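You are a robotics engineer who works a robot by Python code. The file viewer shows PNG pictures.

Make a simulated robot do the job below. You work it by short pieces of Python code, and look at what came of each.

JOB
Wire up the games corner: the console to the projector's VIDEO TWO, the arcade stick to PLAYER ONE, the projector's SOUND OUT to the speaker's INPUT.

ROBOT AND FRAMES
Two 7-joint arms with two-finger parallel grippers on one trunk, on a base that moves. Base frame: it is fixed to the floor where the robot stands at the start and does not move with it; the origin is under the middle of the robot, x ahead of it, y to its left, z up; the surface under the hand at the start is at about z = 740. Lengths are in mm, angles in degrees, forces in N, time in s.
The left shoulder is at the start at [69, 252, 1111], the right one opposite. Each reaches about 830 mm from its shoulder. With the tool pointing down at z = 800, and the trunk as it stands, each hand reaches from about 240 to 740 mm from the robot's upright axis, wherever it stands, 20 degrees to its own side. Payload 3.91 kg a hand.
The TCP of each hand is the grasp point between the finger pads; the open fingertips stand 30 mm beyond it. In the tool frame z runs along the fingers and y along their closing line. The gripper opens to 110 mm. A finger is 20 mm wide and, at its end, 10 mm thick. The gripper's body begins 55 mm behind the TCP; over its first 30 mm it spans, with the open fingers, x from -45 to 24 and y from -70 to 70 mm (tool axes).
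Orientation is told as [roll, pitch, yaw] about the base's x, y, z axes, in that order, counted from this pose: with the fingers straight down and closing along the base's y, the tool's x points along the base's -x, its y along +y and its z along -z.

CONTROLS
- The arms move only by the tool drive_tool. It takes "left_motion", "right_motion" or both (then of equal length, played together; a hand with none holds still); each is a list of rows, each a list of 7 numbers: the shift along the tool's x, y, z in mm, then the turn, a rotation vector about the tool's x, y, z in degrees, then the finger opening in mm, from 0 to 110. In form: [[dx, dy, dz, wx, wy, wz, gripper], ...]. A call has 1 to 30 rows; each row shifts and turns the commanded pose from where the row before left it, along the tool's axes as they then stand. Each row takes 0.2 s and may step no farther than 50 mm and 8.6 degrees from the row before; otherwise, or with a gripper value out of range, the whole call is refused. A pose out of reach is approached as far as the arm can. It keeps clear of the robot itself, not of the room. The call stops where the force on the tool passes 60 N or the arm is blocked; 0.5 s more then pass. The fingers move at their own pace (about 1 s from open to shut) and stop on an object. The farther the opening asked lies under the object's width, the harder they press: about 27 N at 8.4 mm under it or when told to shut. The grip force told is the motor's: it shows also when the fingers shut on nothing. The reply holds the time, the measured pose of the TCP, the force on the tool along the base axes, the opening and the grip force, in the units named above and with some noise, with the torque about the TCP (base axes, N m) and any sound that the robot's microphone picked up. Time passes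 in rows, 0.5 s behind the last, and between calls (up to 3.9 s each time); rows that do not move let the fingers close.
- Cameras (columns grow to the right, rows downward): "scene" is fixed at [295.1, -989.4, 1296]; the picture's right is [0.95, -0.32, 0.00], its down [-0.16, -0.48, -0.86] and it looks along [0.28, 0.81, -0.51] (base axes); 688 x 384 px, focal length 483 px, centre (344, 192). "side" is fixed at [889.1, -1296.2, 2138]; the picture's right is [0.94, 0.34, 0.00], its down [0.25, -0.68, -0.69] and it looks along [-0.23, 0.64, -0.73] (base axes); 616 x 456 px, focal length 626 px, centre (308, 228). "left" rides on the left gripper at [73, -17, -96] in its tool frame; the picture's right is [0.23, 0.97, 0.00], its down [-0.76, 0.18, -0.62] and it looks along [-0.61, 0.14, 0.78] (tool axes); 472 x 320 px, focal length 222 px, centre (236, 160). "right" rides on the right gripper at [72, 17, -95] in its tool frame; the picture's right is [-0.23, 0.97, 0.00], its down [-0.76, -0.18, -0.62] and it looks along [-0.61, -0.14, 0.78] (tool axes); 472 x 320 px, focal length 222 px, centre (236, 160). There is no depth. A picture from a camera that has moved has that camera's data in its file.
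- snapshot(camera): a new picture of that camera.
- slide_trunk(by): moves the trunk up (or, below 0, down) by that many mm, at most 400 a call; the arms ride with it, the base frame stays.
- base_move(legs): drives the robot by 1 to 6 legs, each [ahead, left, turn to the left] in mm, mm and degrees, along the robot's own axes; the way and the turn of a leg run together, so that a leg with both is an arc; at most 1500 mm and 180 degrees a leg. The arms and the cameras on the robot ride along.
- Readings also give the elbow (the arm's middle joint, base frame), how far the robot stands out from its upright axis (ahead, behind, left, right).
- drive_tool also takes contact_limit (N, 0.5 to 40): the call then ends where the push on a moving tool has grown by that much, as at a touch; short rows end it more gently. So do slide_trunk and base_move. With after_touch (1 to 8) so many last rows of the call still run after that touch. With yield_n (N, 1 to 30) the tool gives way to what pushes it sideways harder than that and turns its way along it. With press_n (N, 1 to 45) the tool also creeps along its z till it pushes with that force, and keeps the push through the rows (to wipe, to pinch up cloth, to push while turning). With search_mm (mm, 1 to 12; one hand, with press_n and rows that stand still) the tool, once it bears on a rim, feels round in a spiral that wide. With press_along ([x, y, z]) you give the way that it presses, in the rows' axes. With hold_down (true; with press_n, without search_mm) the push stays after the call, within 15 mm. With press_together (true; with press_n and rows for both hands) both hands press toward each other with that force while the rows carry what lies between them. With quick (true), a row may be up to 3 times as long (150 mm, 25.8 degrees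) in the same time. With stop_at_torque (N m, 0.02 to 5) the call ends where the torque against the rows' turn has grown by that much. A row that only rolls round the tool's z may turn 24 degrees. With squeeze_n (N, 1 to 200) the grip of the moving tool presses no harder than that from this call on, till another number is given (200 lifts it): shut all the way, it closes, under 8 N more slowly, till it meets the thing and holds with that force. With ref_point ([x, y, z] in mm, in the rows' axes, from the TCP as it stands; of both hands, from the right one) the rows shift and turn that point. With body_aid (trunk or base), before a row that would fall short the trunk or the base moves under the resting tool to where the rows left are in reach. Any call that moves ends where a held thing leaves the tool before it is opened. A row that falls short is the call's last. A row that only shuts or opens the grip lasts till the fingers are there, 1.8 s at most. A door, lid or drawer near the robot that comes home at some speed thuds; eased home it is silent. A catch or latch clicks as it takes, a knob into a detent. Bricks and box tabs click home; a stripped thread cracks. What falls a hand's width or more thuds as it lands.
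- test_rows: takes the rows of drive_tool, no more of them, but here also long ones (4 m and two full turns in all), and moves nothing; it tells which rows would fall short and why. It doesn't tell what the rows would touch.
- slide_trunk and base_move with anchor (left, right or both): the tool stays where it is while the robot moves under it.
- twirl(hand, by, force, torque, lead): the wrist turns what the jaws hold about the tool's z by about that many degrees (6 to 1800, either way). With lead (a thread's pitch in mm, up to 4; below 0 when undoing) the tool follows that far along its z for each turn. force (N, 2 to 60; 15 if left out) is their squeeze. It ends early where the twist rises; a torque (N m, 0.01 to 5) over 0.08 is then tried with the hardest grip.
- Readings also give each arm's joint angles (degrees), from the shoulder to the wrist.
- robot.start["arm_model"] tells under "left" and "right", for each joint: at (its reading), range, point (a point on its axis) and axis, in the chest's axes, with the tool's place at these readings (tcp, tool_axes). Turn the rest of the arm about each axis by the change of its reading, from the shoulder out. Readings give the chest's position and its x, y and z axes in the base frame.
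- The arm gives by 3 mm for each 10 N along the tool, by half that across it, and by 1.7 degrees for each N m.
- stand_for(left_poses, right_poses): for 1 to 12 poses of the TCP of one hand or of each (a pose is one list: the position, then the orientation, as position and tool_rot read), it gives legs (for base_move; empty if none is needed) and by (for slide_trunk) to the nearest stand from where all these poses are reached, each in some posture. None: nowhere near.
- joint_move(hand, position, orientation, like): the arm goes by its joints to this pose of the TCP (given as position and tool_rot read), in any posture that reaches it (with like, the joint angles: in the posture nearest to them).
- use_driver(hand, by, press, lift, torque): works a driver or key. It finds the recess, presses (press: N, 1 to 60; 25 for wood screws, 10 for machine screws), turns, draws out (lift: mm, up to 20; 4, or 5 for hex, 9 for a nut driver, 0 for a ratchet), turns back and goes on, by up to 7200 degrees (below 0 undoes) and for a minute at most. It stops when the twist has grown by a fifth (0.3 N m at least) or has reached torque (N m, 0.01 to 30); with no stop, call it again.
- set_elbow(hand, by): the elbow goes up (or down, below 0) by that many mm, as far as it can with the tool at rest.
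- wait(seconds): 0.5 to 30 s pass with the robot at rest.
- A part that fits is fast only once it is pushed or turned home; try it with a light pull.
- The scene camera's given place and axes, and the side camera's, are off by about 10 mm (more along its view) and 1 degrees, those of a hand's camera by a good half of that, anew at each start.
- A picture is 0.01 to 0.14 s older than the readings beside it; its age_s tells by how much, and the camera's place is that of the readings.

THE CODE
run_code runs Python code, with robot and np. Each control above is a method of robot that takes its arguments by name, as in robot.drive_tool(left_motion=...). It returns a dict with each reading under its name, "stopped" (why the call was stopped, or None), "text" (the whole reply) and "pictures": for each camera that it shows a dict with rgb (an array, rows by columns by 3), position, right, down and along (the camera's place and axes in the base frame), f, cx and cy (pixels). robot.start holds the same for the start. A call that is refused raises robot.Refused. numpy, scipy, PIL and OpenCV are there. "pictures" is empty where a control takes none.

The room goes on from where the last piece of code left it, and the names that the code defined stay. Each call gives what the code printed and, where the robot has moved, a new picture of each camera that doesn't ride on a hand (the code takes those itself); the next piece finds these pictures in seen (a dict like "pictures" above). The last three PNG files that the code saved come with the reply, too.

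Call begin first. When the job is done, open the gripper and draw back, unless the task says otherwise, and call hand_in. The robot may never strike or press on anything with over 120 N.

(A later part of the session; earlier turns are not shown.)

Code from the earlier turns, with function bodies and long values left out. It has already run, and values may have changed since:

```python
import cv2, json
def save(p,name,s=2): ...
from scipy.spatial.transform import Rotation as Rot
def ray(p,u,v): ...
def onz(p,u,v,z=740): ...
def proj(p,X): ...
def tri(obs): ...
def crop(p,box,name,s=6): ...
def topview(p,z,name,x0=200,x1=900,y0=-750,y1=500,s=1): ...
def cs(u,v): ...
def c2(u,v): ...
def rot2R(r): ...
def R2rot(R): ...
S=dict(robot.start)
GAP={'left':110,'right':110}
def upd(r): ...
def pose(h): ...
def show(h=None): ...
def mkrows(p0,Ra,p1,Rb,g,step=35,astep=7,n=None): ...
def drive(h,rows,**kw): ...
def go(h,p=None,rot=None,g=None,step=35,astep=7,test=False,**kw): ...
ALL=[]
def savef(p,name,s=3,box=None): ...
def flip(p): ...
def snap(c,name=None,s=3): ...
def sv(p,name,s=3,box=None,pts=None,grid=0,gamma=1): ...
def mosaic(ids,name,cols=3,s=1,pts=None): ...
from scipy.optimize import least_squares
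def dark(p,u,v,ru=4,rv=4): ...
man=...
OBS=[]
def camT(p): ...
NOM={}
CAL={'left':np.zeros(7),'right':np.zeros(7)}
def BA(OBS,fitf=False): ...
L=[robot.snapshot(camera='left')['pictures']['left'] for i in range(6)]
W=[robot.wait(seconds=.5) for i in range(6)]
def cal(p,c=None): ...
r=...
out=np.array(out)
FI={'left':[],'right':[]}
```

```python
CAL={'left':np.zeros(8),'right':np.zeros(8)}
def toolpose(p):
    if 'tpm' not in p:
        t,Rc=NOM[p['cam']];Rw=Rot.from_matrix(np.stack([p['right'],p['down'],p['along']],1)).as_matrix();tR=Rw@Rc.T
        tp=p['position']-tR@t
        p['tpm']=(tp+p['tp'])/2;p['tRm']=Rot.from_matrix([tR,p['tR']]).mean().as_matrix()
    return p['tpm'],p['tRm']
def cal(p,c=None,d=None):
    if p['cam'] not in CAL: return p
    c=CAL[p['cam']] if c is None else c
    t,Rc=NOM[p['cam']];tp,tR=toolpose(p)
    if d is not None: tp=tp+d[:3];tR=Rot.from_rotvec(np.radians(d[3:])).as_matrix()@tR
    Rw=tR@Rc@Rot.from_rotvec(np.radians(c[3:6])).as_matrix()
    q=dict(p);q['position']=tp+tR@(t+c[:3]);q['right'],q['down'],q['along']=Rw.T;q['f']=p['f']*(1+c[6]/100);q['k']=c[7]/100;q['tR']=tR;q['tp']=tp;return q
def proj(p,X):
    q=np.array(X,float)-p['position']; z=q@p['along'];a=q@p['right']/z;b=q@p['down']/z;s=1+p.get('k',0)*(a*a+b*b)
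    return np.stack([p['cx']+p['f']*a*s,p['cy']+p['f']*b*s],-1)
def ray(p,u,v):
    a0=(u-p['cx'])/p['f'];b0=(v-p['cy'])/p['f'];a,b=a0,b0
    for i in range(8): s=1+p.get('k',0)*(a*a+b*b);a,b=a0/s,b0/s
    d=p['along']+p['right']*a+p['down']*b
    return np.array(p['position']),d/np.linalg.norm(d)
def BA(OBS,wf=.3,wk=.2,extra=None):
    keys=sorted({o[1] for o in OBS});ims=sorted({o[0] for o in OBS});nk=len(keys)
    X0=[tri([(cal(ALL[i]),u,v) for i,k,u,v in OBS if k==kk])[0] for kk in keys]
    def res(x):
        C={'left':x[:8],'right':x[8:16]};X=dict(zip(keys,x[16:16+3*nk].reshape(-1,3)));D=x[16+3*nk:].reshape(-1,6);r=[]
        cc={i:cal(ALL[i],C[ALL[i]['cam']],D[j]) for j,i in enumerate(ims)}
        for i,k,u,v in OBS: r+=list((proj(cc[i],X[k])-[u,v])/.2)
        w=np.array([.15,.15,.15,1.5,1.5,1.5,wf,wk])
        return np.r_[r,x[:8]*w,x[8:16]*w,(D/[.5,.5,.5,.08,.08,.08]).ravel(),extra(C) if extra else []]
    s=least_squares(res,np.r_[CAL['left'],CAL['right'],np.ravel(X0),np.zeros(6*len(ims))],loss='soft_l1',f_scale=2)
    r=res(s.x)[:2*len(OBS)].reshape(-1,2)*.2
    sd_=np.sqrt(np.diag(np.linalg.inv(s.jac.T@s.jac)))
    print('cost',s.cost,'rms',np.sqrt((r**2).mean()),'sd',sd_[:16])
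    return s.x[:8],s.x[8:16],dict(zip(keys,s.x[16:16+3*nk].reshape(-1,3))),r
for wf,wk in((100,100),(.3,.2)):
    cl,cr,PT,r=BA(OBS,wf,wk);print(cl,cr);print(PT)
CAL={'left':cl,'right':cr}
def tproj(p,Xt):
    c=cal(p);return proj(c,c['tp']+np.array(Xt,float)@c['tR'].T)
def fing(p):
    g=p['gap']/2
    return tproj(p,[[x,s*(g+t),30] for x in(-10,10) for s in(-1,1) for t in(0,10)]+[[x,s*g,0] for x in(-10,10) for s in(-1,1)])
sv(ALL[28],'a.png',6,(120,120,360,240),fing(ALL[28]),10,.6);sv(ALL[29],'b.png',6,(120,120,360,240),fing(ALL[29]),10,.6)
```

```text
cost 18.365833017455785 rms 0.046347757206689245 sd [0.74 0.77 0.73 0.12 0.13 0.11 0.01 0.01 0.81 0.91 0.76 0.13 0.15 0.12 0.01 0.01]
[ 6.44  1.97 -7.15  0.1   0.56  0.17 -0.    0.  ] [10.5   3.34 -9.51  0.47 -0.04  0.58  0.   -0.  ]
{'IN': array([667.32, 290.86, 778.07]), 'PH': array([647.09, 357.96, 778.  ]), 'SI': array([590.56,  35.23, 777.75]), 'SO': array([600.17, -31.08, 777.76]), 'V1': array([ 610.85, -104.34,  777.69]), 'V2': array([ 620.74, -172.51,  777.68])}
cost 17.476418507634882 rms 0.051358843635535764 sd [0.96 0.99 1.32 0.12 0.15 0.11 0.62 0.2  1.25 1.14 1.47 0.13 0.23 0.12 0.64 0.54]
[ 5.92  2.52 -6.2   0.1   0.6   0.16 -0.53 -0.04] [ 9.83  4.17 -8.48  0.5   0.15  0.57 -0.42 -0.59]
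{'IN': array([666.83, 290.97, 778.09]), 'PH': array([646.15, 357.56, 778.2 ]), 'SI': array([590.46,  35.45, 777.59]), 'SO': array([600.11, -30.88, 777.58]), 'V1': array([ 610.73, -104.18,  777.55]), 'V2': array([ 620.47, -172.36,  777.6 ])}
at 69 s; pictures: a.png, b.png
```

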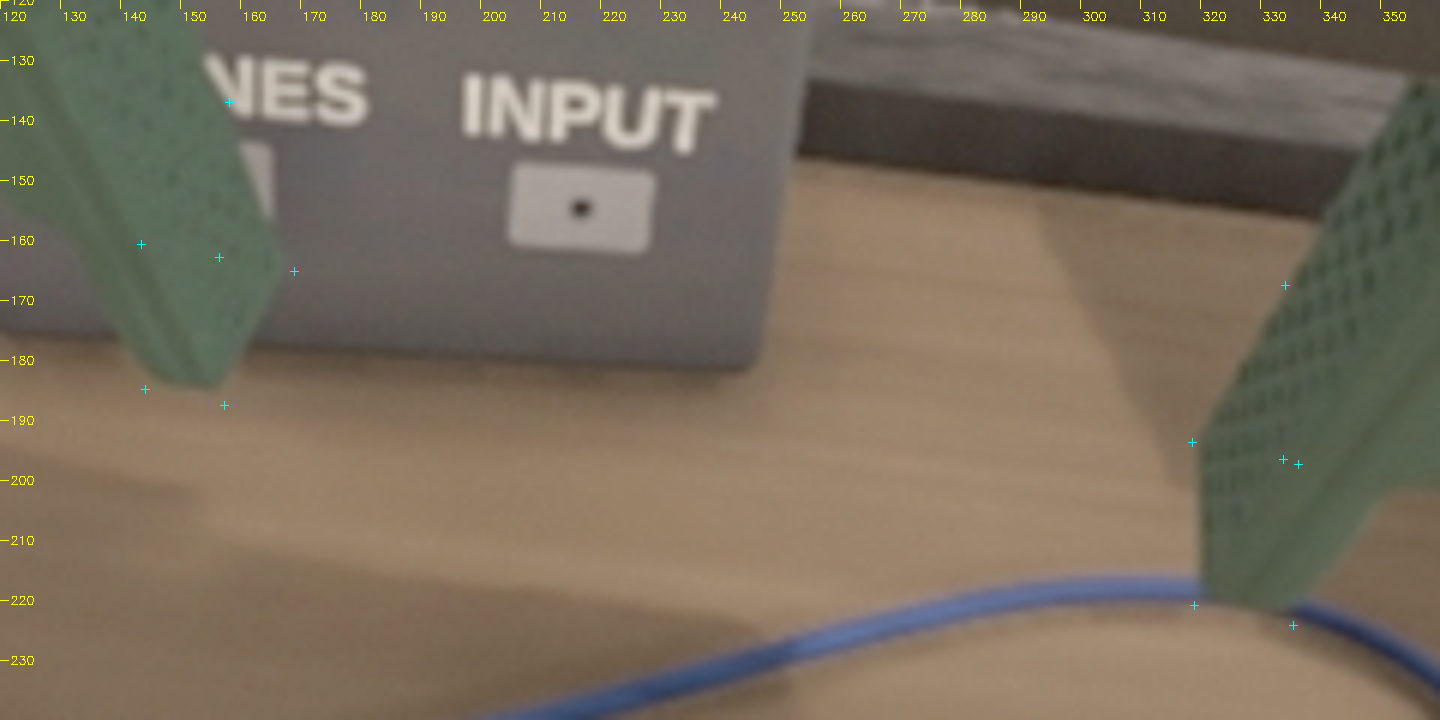

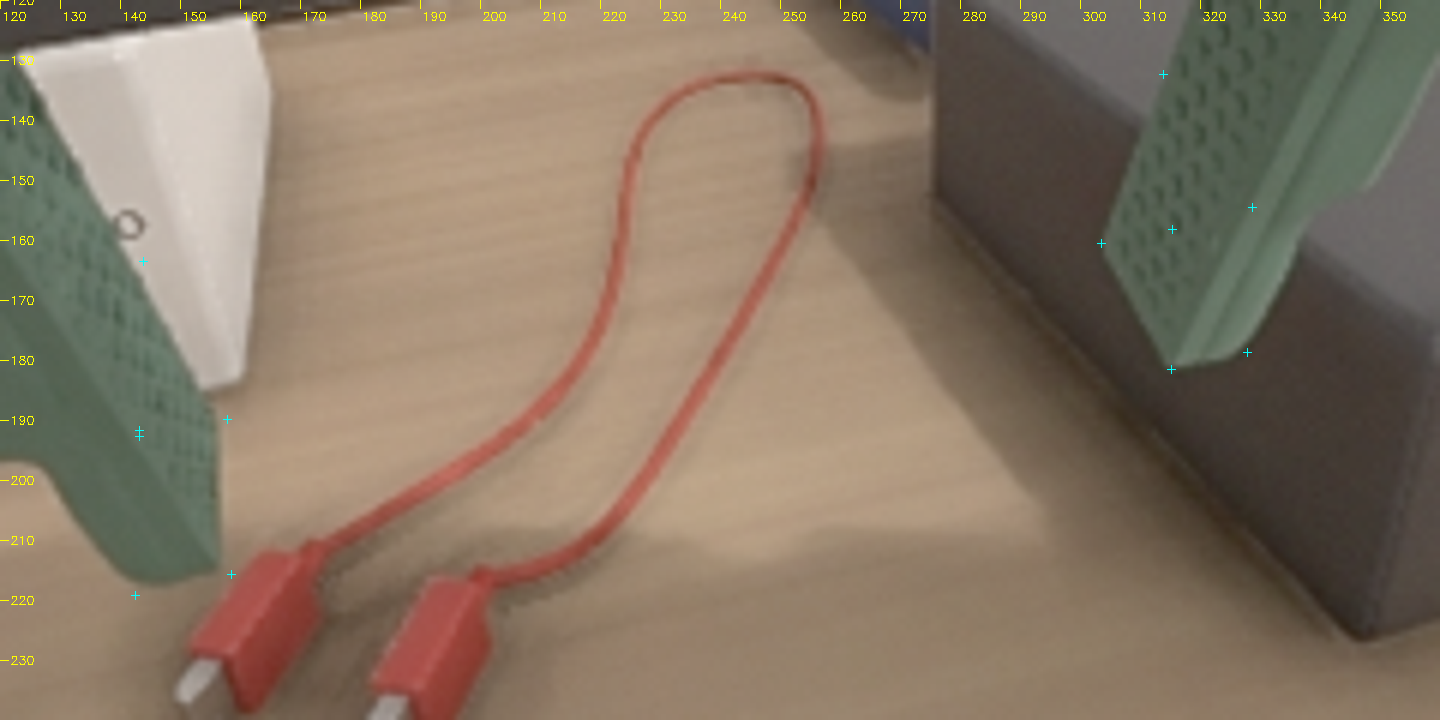

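```python
cl,cr,PT,r=BA(OBS,100,100);CAL={'left':cl,'right':cr}
go('left',[470,120,900],[0,-15,8],g=110)
go('right',[450,-250,785],[0,0,-15],g=0)
def rel(h,d,g=None,step=35,frame='base',**kw):
    p0,Ra=pose(h);d=np.array(d,float)
    if frame=='tool': d=Ra@d
    return drive(h,mkrows(p0,Ra,p0+d,Ra,GAP[h] if g is None else g,step),**kw)
rel('right',[0,0,-22],step=1,contact_limit=3);show('right')
upd(robot.wait(seconds=.5));show('right')
rel('right',[0,0,35]);
go('right',[490,-235,800],[0,0,-18],g=110);a=snap('right')
go('right',[540,-245,800],[0,0,-18],g=110);b=snap('right')
sv(a,'a.png',8,(170,120,330,240),None,10,.7);sv(b,'b.png',8,(170,170,330,290),None,10,.7)
```

```text
cost 18.365833017478938 rms 0.04634773896881983 sd [0.74 0.77 0.73 0.12 0.13 0.11 0.01 0.01 0.81 0.91 0.76 0.13 0.15 0.12 0.01 0.01]
STOP: stopped in row 19 (right hand): the force on the tool changed by as much as was asked; the commanded pose now lies on the row's line, as far along as the tool got
right p [449.7, -249.7, 769.8] r [0.1, -0.1, -14.9] F [1.0, -0.3, 0.5] T [0.01, 0.01, 0.0] gap 0.4 gf 21.2 elb [371.4, -550.1, 991.1] q [97.3, 17.6, -90.2, 97.4, -111.4, 86.0, -84.6]
t 76.4 stopped stopped in row 19 (right hand): the force on the tool changed by as much as was asked; the commanded pose now lies on the row's line, as far along as the tool got
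right p [449.7, -249.7, 769.8] r [0.1, -0.1, -14.9] F [-0.2, -0.1, -0.5] T [0.01, -0.01, 0.02] gap 0.4 gf 21.5 elb [371.4, -550.1, 991.1] q [97.3, 17.6, -90.2, 97.4, -111.4, 86.0, -84.6]
t 76.9 stopped None
pic 38 right
pic 39 right
at 79 s; pictures: scene, side, a.png, b.png
```

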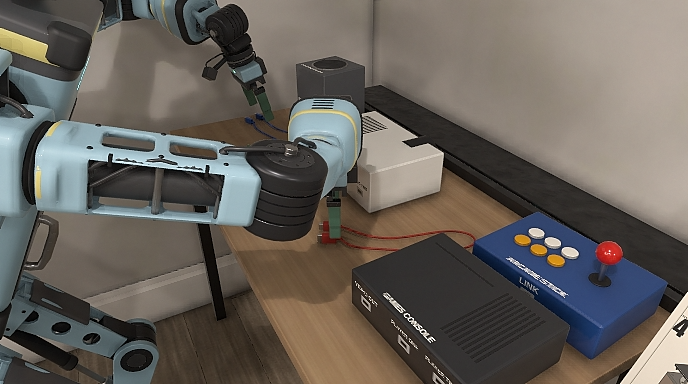

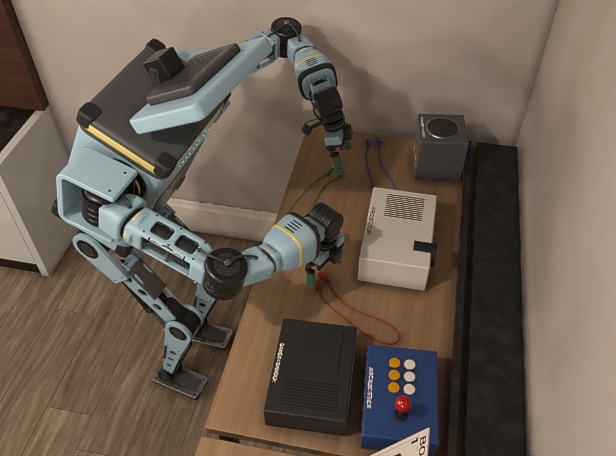

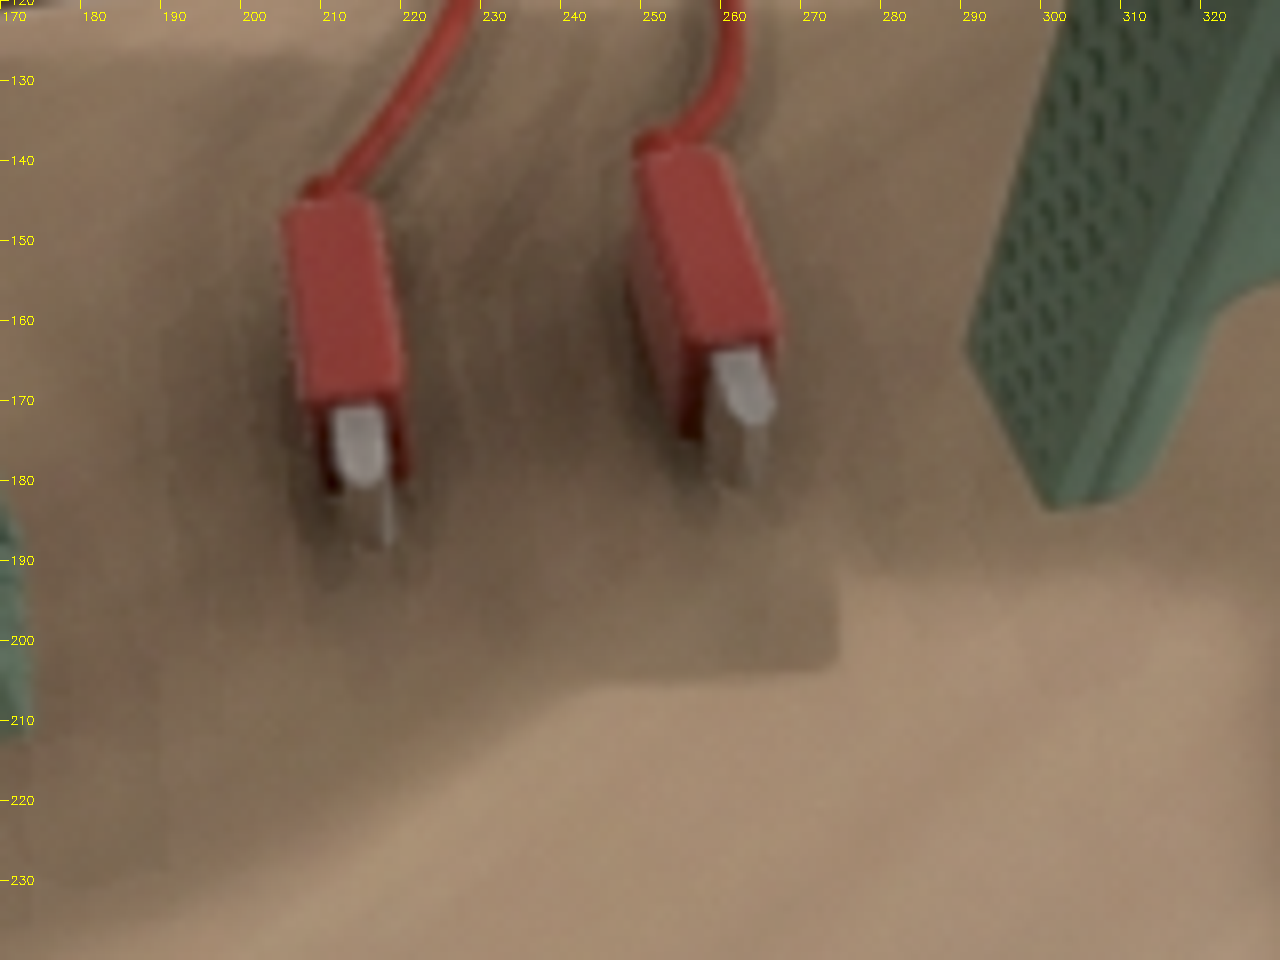

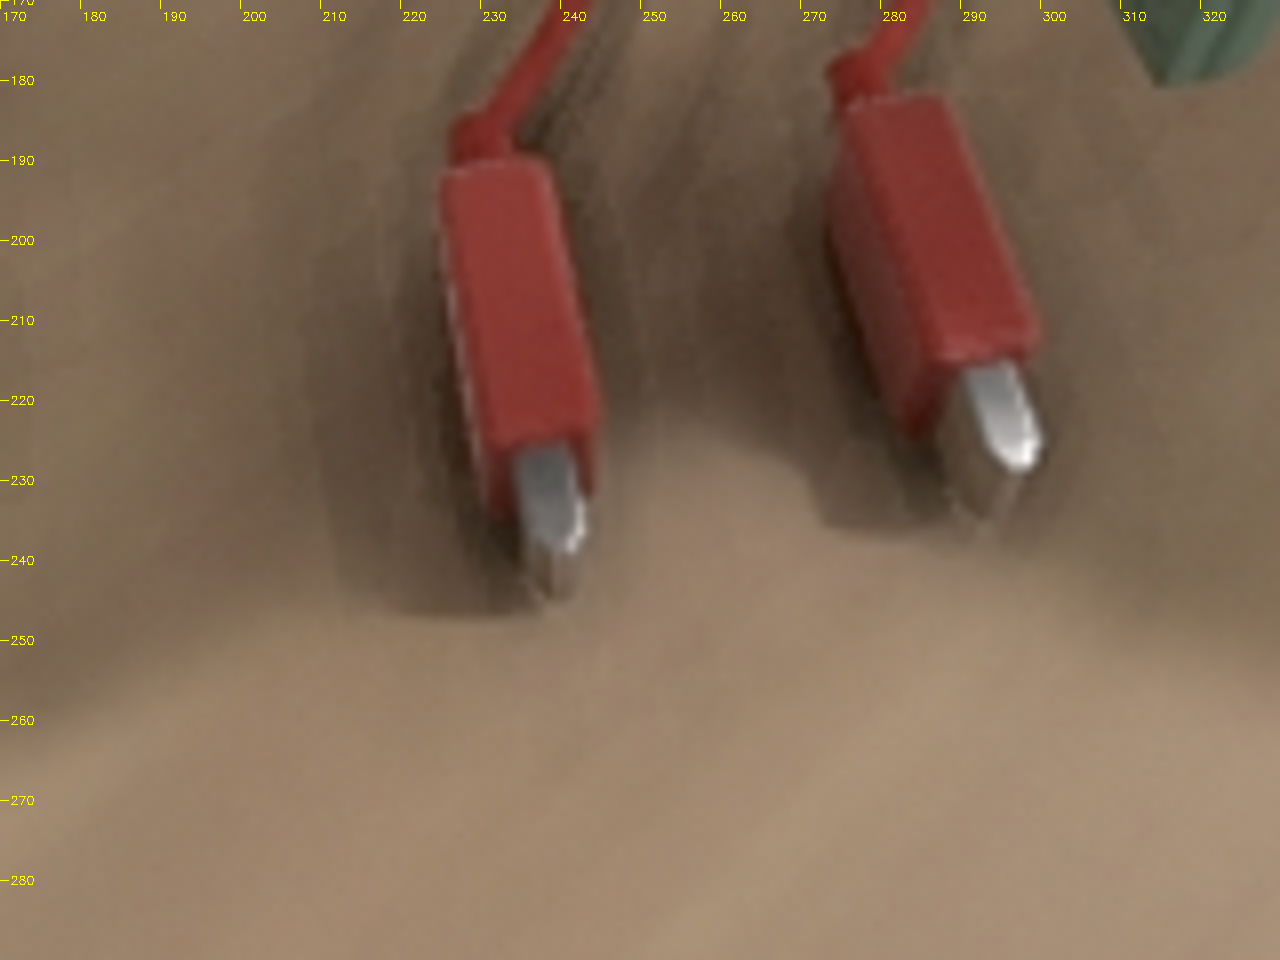

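```python
def T(*o): 
    X,e=tri([(cal(ALL[i]),u,v) for i,u,v in o]);print(X,np.array(e).ravel());return X
def Z(i,u,v,z): return onz(cal(ALL[i]),u,v,z)
A=[T((38,205.2,146.5),(39,225,191.3),(4,382.5,192.5)),T((38,216.6,144.6),(39,238.2,189.5),(4,400.3,192)),T((38,220.6,168.5),(39,245.2,222.6),(4,417.7,214.3)),T((38,207.8,170),(39,230,225.5),(4,396.5,214.5))]
T((38,215.5,180.5),(39,240.5,239),(4,414,228.3))
B=[T((38,249.3,139.5),(39,275.8,182.8)),T((38,260,138),(39,287.8,181.5)),T((38,267.3,161.5),(39,300,212.5)),T((38,255.3,163),(39,285.5,215))]
T((38,264.3,173),(39,297.8,228.5))
print(Z(38,210.5,181.3,740),Z(39,231.5,234.5,740),Z(4,394.5,239.8,740))
def plugpts(c,yaw,L=30,W=20,H=11,nl=9,nw=14,nh=4.5,pitch=0,roll=0):
    R=Rot.from_euler('xyz',[roll,pitch,yaw],degrees=True).as_matrix()
    b=[[x*L/2,y*W/2,z*H/2] for x in(-1,1) for y in(-1,1) for z in(-1,1)]+[[L/2+x*nl,y*nw/2,z*nh/2] for x in(0,1) for y in(-1,1) for z in(-1,1)]
    return np.array(c)+np.array(b)@R.T
```

```text
[ 546.83 -236.22  758.7 ] [ 0.5 -1.5 -0.8  1.3  0.2  0.7]
[ 542.59 -245.37  759.57] [ 0.4 -1.3 -0.7  1.1  0.4  0.6]
[ 517.95 -235.84  758.88] [ 0.6 -1.4 -0.6  1.3 -0.1  0.6]
[ 521.87 -226.3   758.45] [ 0.8 -0.9 -0.3  1.1 -1.   0.1]
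[ 510.97 -227.62  756.26] [ 1.1 -1.2 -0.6  1.4 -1.1  0.1]
[ 534.67 -275.46  755.49] [ 0.6 -0.4 -0.7  0.4]
[ 530.08 -283.92  756.7 ] [ 0.4 -0.2 -0.4  0.3]
[ 505.7  -274.99  754.09] [ 0.8 -0.5 -1.   0.6]
[ 509.73 -265.04  754.11] [ 0.6 -0.4 -0.8  0.4]
[ 497.64 -266.02  753.21] [ 0.8 -0.5 -1.   0.5]
[ 522.22 -226.23  740.  ] [ 522.79 -227.67  740.  ] [ 523.21 -227.92  740.  ]
at 79 s; pictures: none, as the robot has not moved
```

```python
cA=np.mean([Z(39,u,v,759) for u,v in[(225,191.3),(238.2,189.5),(245.2,222.6),(230,225.5)]],0)
cB=np.mean([Z(39,u,v,759) for u,v in[(275.8,182.8),(287.8,181.5),(300,212.5),(285.5,215)]],0)
m=(cA+cB)/2;print(cA,cB,m)
go('right',[m[0]+2,m[1]-1,800],[0,0,-21],g=0);drive('right',[[0,0,0,0,0,0,0]])
go('right',[m[0]+2,m[1]-1,783],[0,0,-21],step=4,contact_limit=4);show('right')
a=snap('right')
drive('right',[[0,0,0,0,0,0,g] for g in [6,10,14,18,22,26,30,34,38,42]])
b=snap('right');show('right')
sv(a,'a.png',6,(150,120,350,260),None,10,.7);sv(b,'b.png',6,(150,120,350,260),None,10,.7)
```

```text
[ 532.86 -236.8   759.  ] [ 518.72 -273.6   759.  ] [ 525.79 -255.2   759.  ]
right p [527.0, -257.5, 784.2] r [-0.1, 0.1, -21.0] F [-0.3, 0.3, 0.9] T [0.0, 0.01, 0.0] gap 0.0 gf 19.4 elb [381.6, -526.2, 1009.1] q [100.2, 14.0, -87.2, 81.0, -107.6, 85.6, -91.7]
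t 82.0 stopped None
pic 40 right
pic 41 right
right p [527.0, -257.4, 784.2] r [-0.1, 0.1, -21.0] F [-0.1, 0.1, 0.7] T [0.02, 0.01, 0.02] gap 41.9 gf 0.0 elb [381.1, -528.4, 1009.3] q [100.2, 14.0, -87.2, 81.0, -107.6, 85.6, -91.7]
t 84.3 stopped None
at 84 s; pictures: scene, side, a.png, b.png
```

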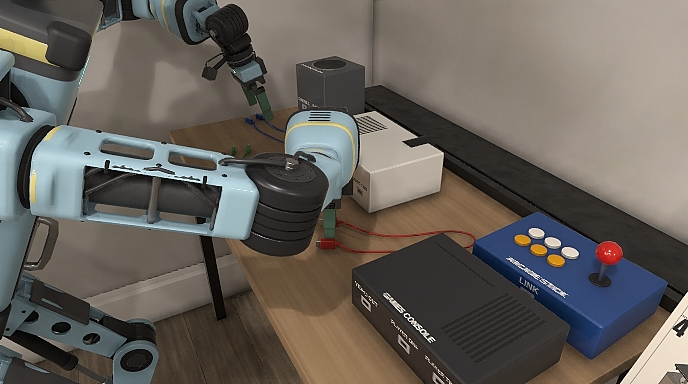

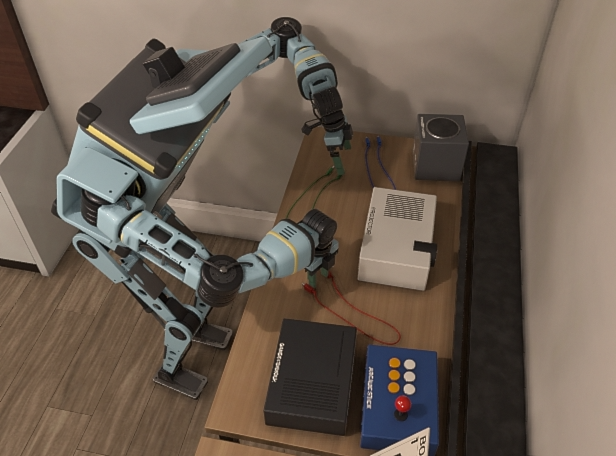

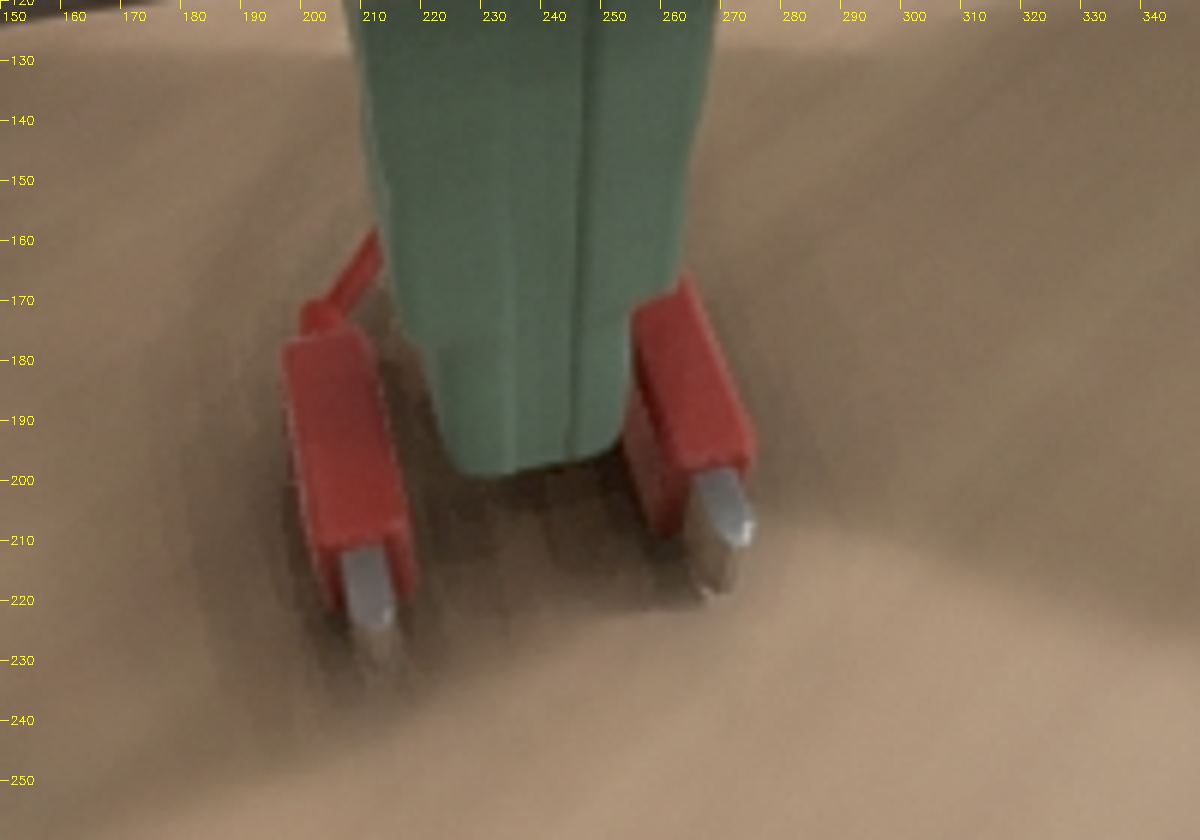

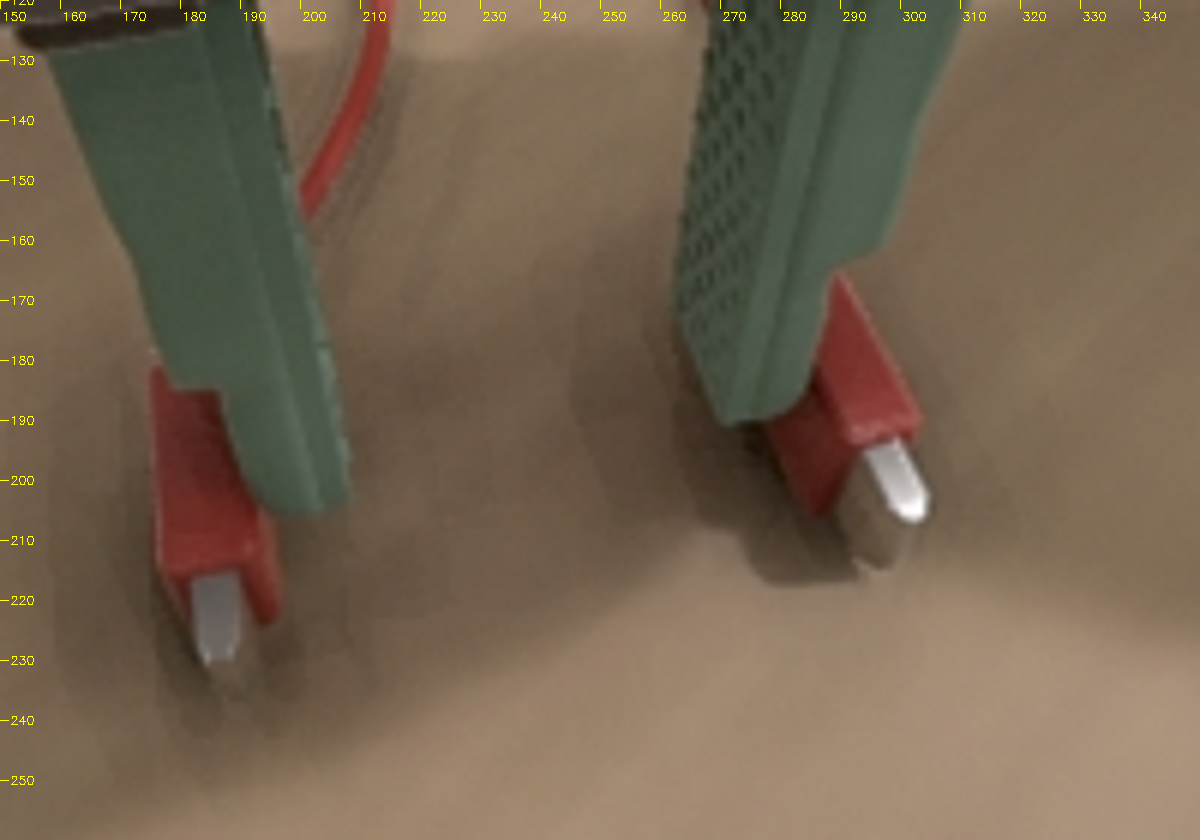

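```python
rel('right',[0,0,22],g=42);upd(robot.wait(seconds=.5));a=snap('right')
sv(a,'a.png',6,(150,120,350,260),None,10,.7)
def path_rows(h,wps,g=None,step=35,astep=7):
    p0,Ra=pose(h);rows=[]
    for p1,r1 in wps:
        Rb=r1 if np.shape(r1)==(3,3) else rot2R(r1);p1=np.array(p1,float)
        rows+=mkrows(p0,Ra,p1,Rb,GAP[h] if g is None else g,step,astep);p0,Ra=p1,Rb
    return rows
def test(h,wps):
    rows=path_rows(h,wps,step=150,astep=30);t=robot.test_rows(**{h+'_motion':rows});print(len(rows),t['text'])
def held(X,R,zt=25,xt=0): return np.array(X,float)-R@np.array([xt,0,zt])
R1=rot2R([0,0,-115]);R2=rot2R([45,0,-115]);R3=rot2R([-45,0,-115]);print(R2[:,2],R3[:,2])
test('right',[([535,-225,780],[0,0,-21]),([480,-190,800],R1),(held([480,-190,757],R2),R2)])
test('right',[([535,-225,780],[0,0,-21]),([480,-190,800],R1),(held([480,-190,757],R3),R3)])
```

```text
pic 42 right
[ 0.64 -0.3  -0.71] [-0.64  0.3  -0.71]
7 every row is in reach
7 every row is in reach
at 86 s; pictures: scene, side, a.png
```

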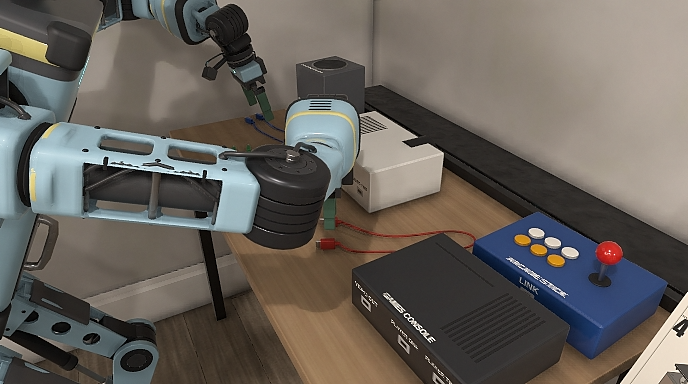

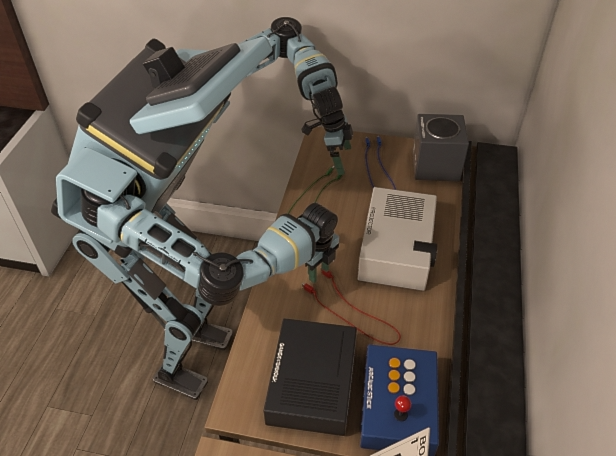

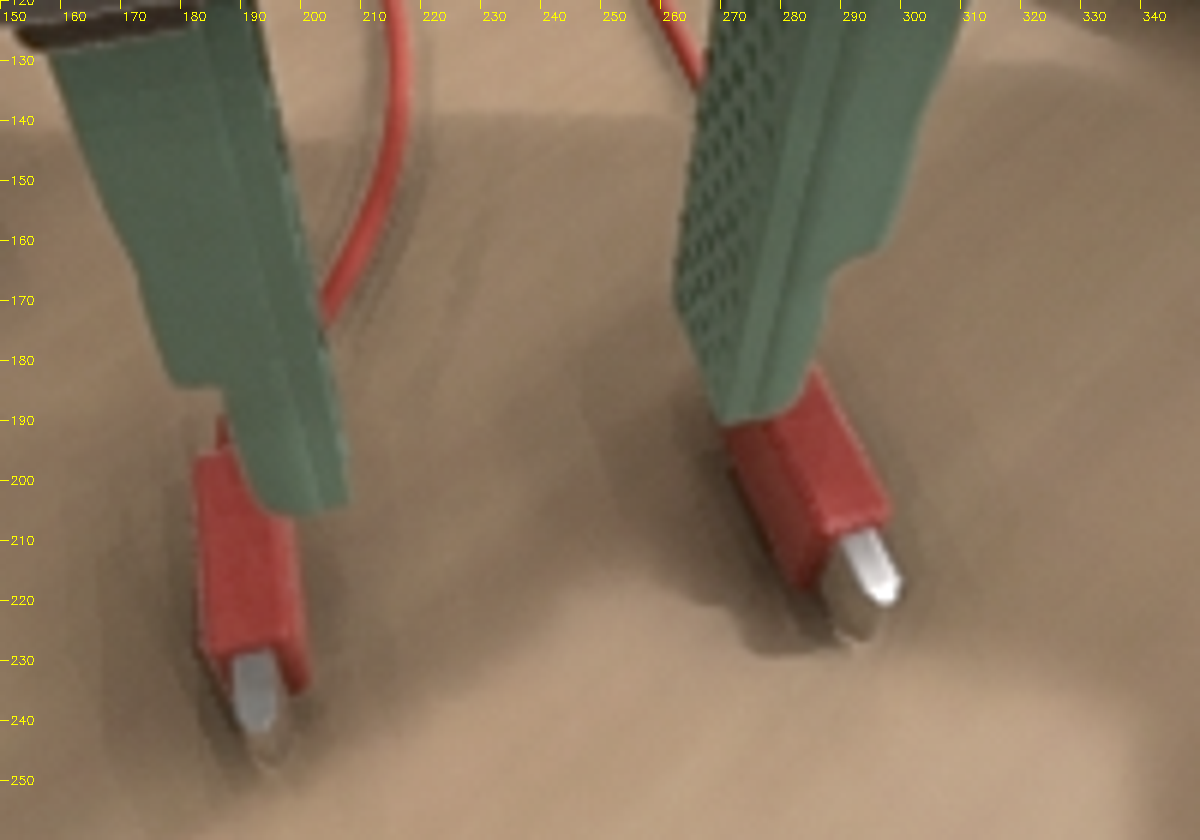

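```python
a1,a2,a3=Z(42,182.3,196,759),Z(42,198,226.3,759),Z(42,183.3,228.5,759);cA=(a1+a2)/2;print(cA,np.degrees(np.arctan2(*(a1-a3)[1::-1])))
cB=(Z(42,270,187,759)+Z(42,298.3,204.5,759))/2
go('right',[cA[0],cA[1],800],[0,0,-21],g=32)
go('right',[cA[0],cA[1],779],[0,0,-21],step=5,contact_limit=4)
drive('right',[[0,0,0,0,0,0,0]]);show('right');a=snap('right')
rel('right',[-10,5,20])
R2=rot2R([50,0,-115])
go('right',[480,-190,800],[0,0,-115]);go('right',held([480,-190,770],R2,29.5),R2);show('right');b=snap('right')
sv(a,'a.png',6,(150,120,350,260),None,10,.7);sv(b,'b.png',3)
```

```text
[ 538.63 -222.14  759.  ] -24.45544728363392
right p [538.3, -222.4, 777.9] r [0.2, -0.3, -21.2] F [0.5, -0.7, -0.5] T [-0.02, -0.01, -0.02] gap 10.2 gf 26.9 elb [383.6, -486.9, 1005.8] q [100.3, 7.5, -87.6, 72.9, -107.9, 84.4, -93.1]
t 88.7 stopped None
pic 43 right
right p [458.7, -179.4, 788.6] r [49.7, -0.1, -115.2] F [-0.5, -0.4, 0.4] T [-0.01, -0.01, 0.0] gap 10.2 gf 26.8 elb [383.8, -396.3, 1036.4] q [108.1, -9.4, -115.9, 93.0, -138.2, 102.8, 45.9]
t 95.4 stopped None
pic 44 right
at 95 s; pictures: scene, side, a.png, b.png
```

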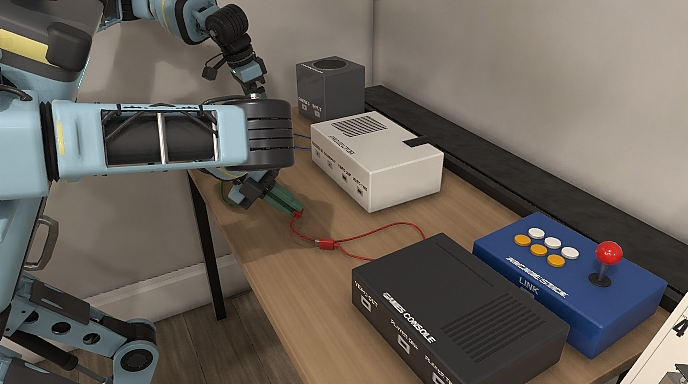

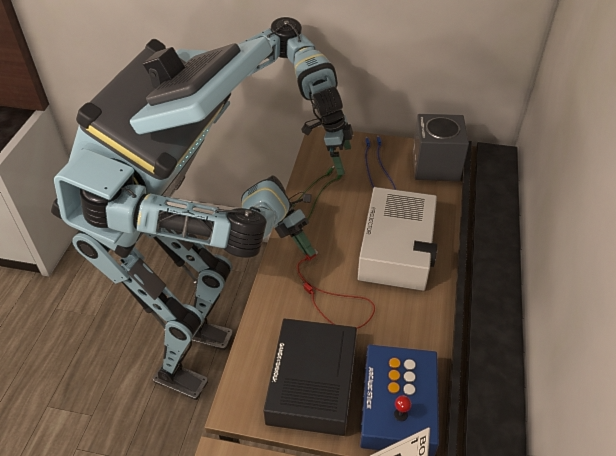

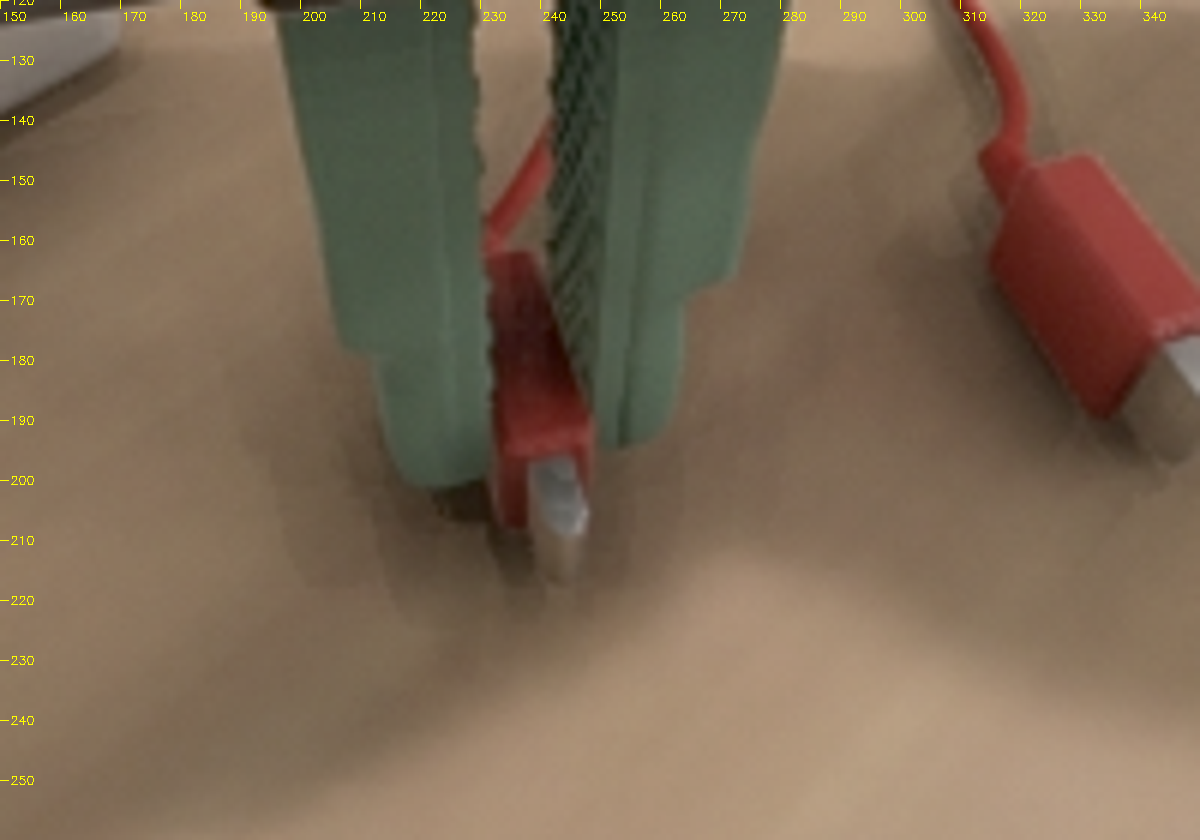

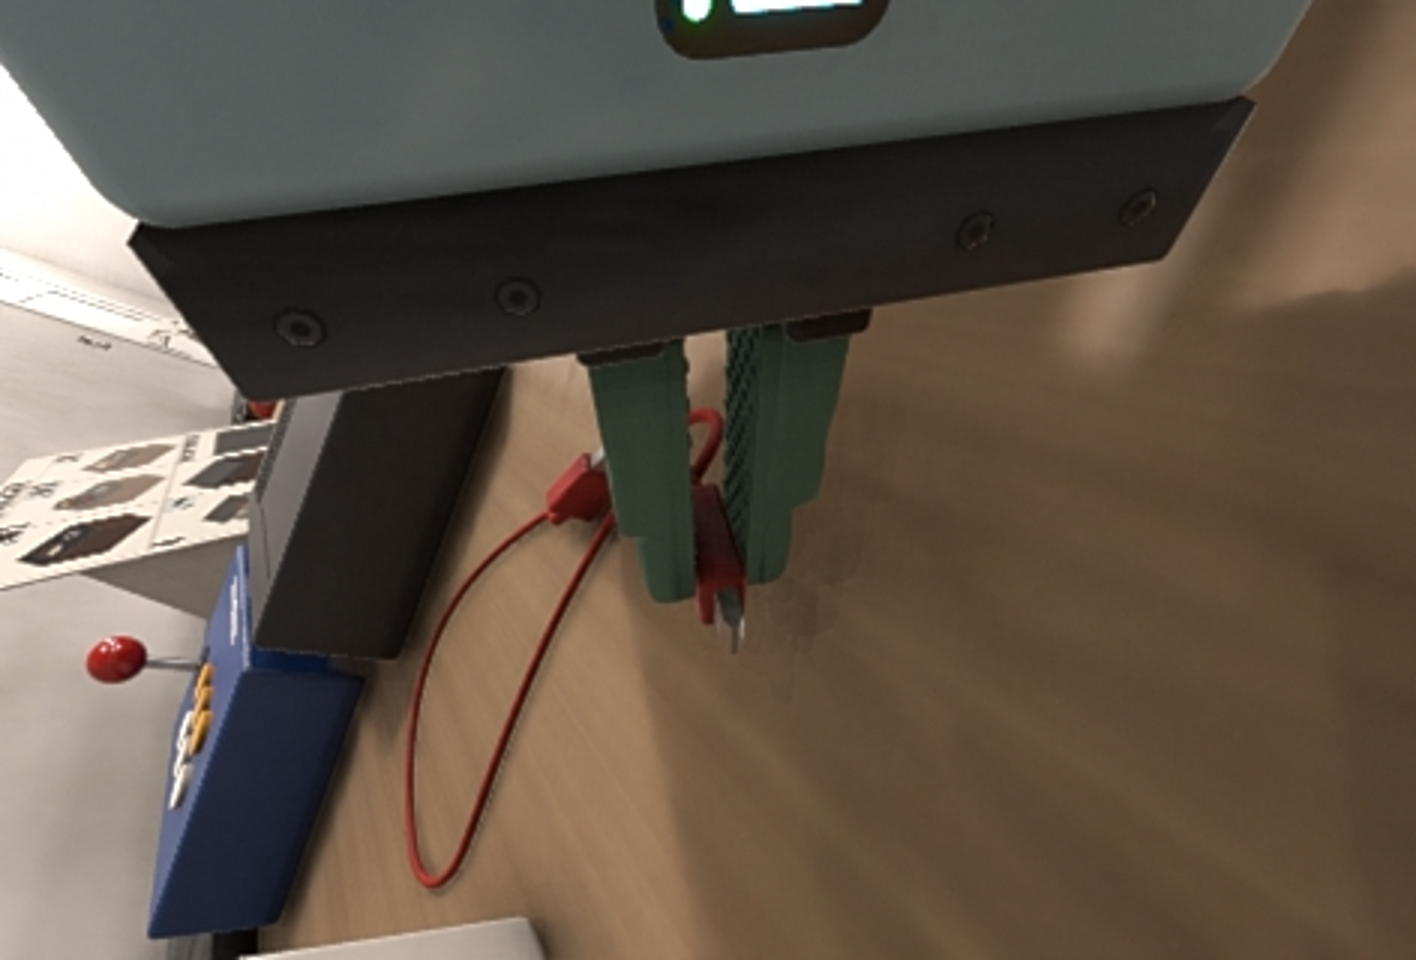

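```python
go('right',held([500,-150,768],R2,29),R2)
rel('right',[0,0,-15],step=1.5,contact_limit=3);show('right')
drive('right',[[0,0,0,0,0,0,17]]);a=snap('right')
rel('right',[0,0,-30],frame='tool',step=5);b=snap('right')
sv(a,'a.png',5,(150,100,350,260),None,10,.7);sv(b,'b.png',5,(150,100,350,260),None,10,.7)
```

```text
right p [479.1, -142.4, 770.8] r [50.2, 0.5, -114.7] F [0.2, -0.4, 0.7] T [0.0, 0.0, -0.03] gap 10.2 gf 26.7 elb [368.9, -360.2, 1025.4] q [105.3, -15.8, -116.7, 79.9, -139.2, 98.0, 41.9]
t 98.5 stopped None
pic 45 right
pic 46 right
at 101 s; pictures: scene, side, a.png, b.png
```

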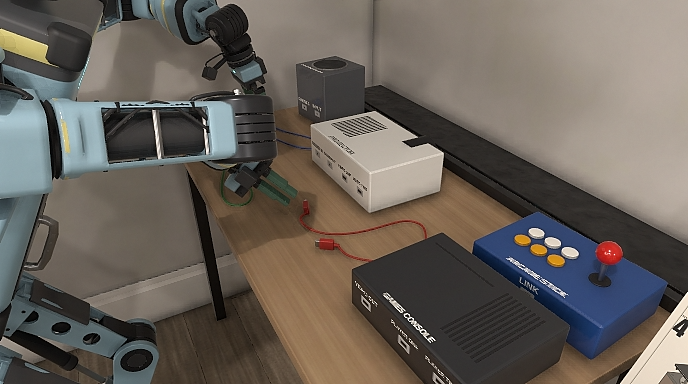

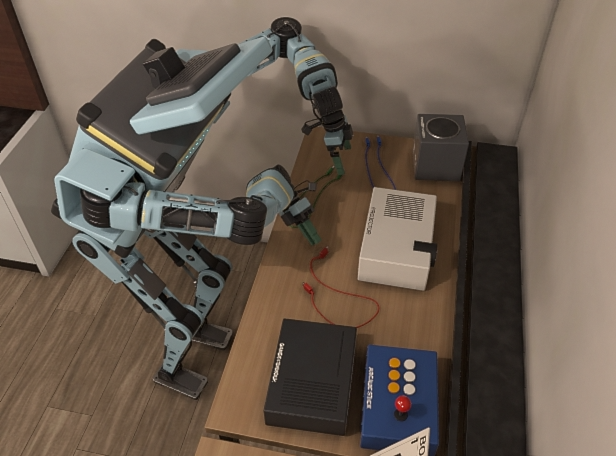

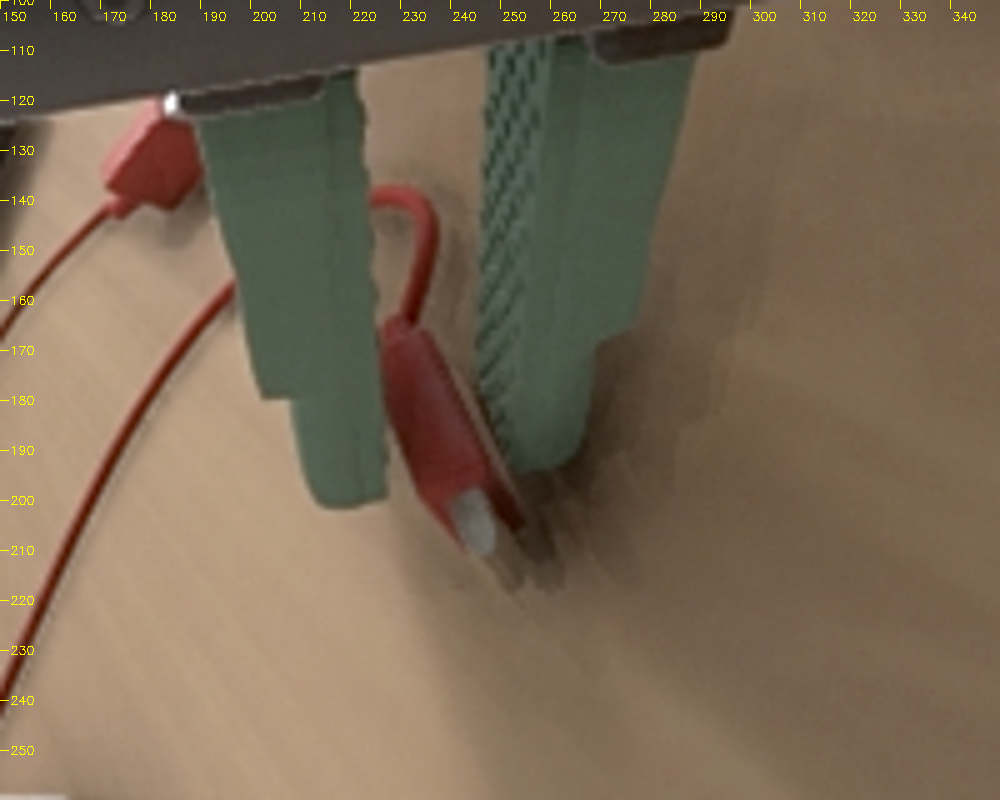

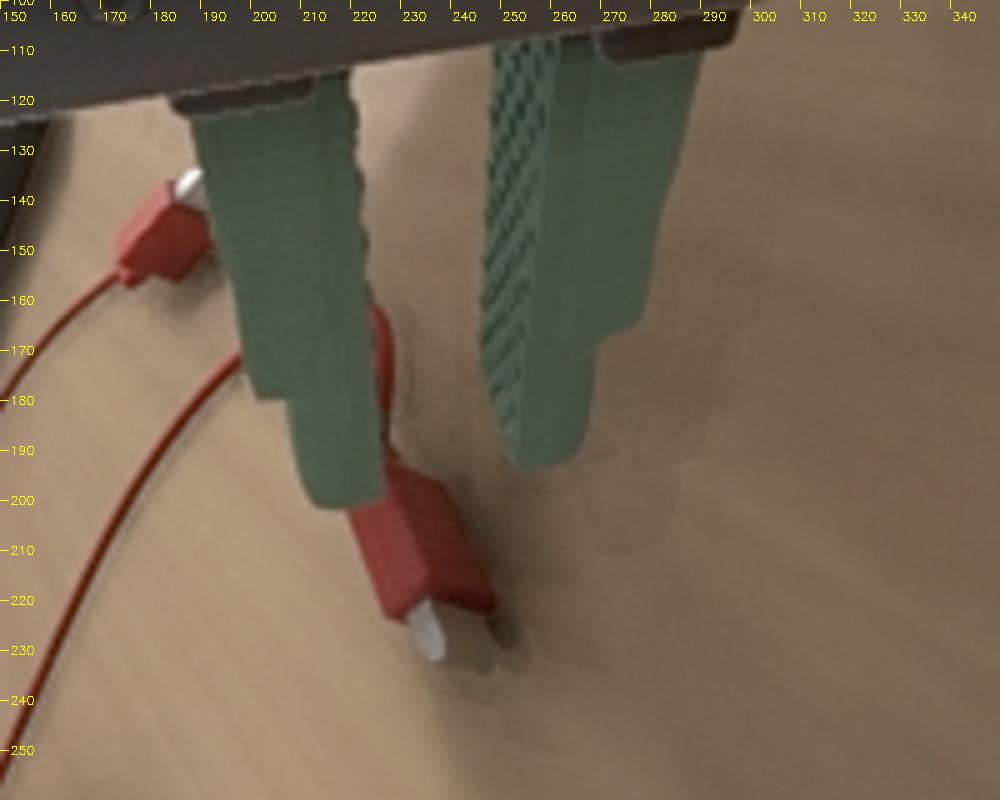

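```python
rel('right',[0,0,70]);go('right',[440,-300,880],[0,0,-60],g=40);go('right',[440,-420,900],[0,-15,10],g=40)
go('left',[500,-100,860],[0,0,50],g=60);go('left',[495,-160,805],[0,0,65],g=60);upd(robot.wait(seconds=.5));a=snap('left');show()
sv(a,'a.png',6,(150,110,350,260),None,10,.7);sv(a,'b.png',3)
```

```text
pic 47 left
left p [496.0, -160.0, 804.5] r [-0.5, 0.3, 65.0] F [-0.4, -0.7, 0.5] T [-0.02, 0.01, -0.01] gap 60.3 gf 0.1 elb [387.9, 119.3, 1067.9] q [112.1, 21.1, -101.2, 94.3, -97.8, 76.5, -40.2]
right p [439.8, -419.6, 897.2] r [-0.3, -14.9, 9.7] F [0.4, -0.2, 0.6] T [0.0, 0.02, -0.02] gap 39.7 gf 0.0 elb [299.1, -716.0, 1128.1] q [124.5, 51.3, -102.5, 129.4, -106.8, 76.5, -109.2]
t 110.4 stopped None
at 110 s; pictures: scene, side, a.png, b.png
```

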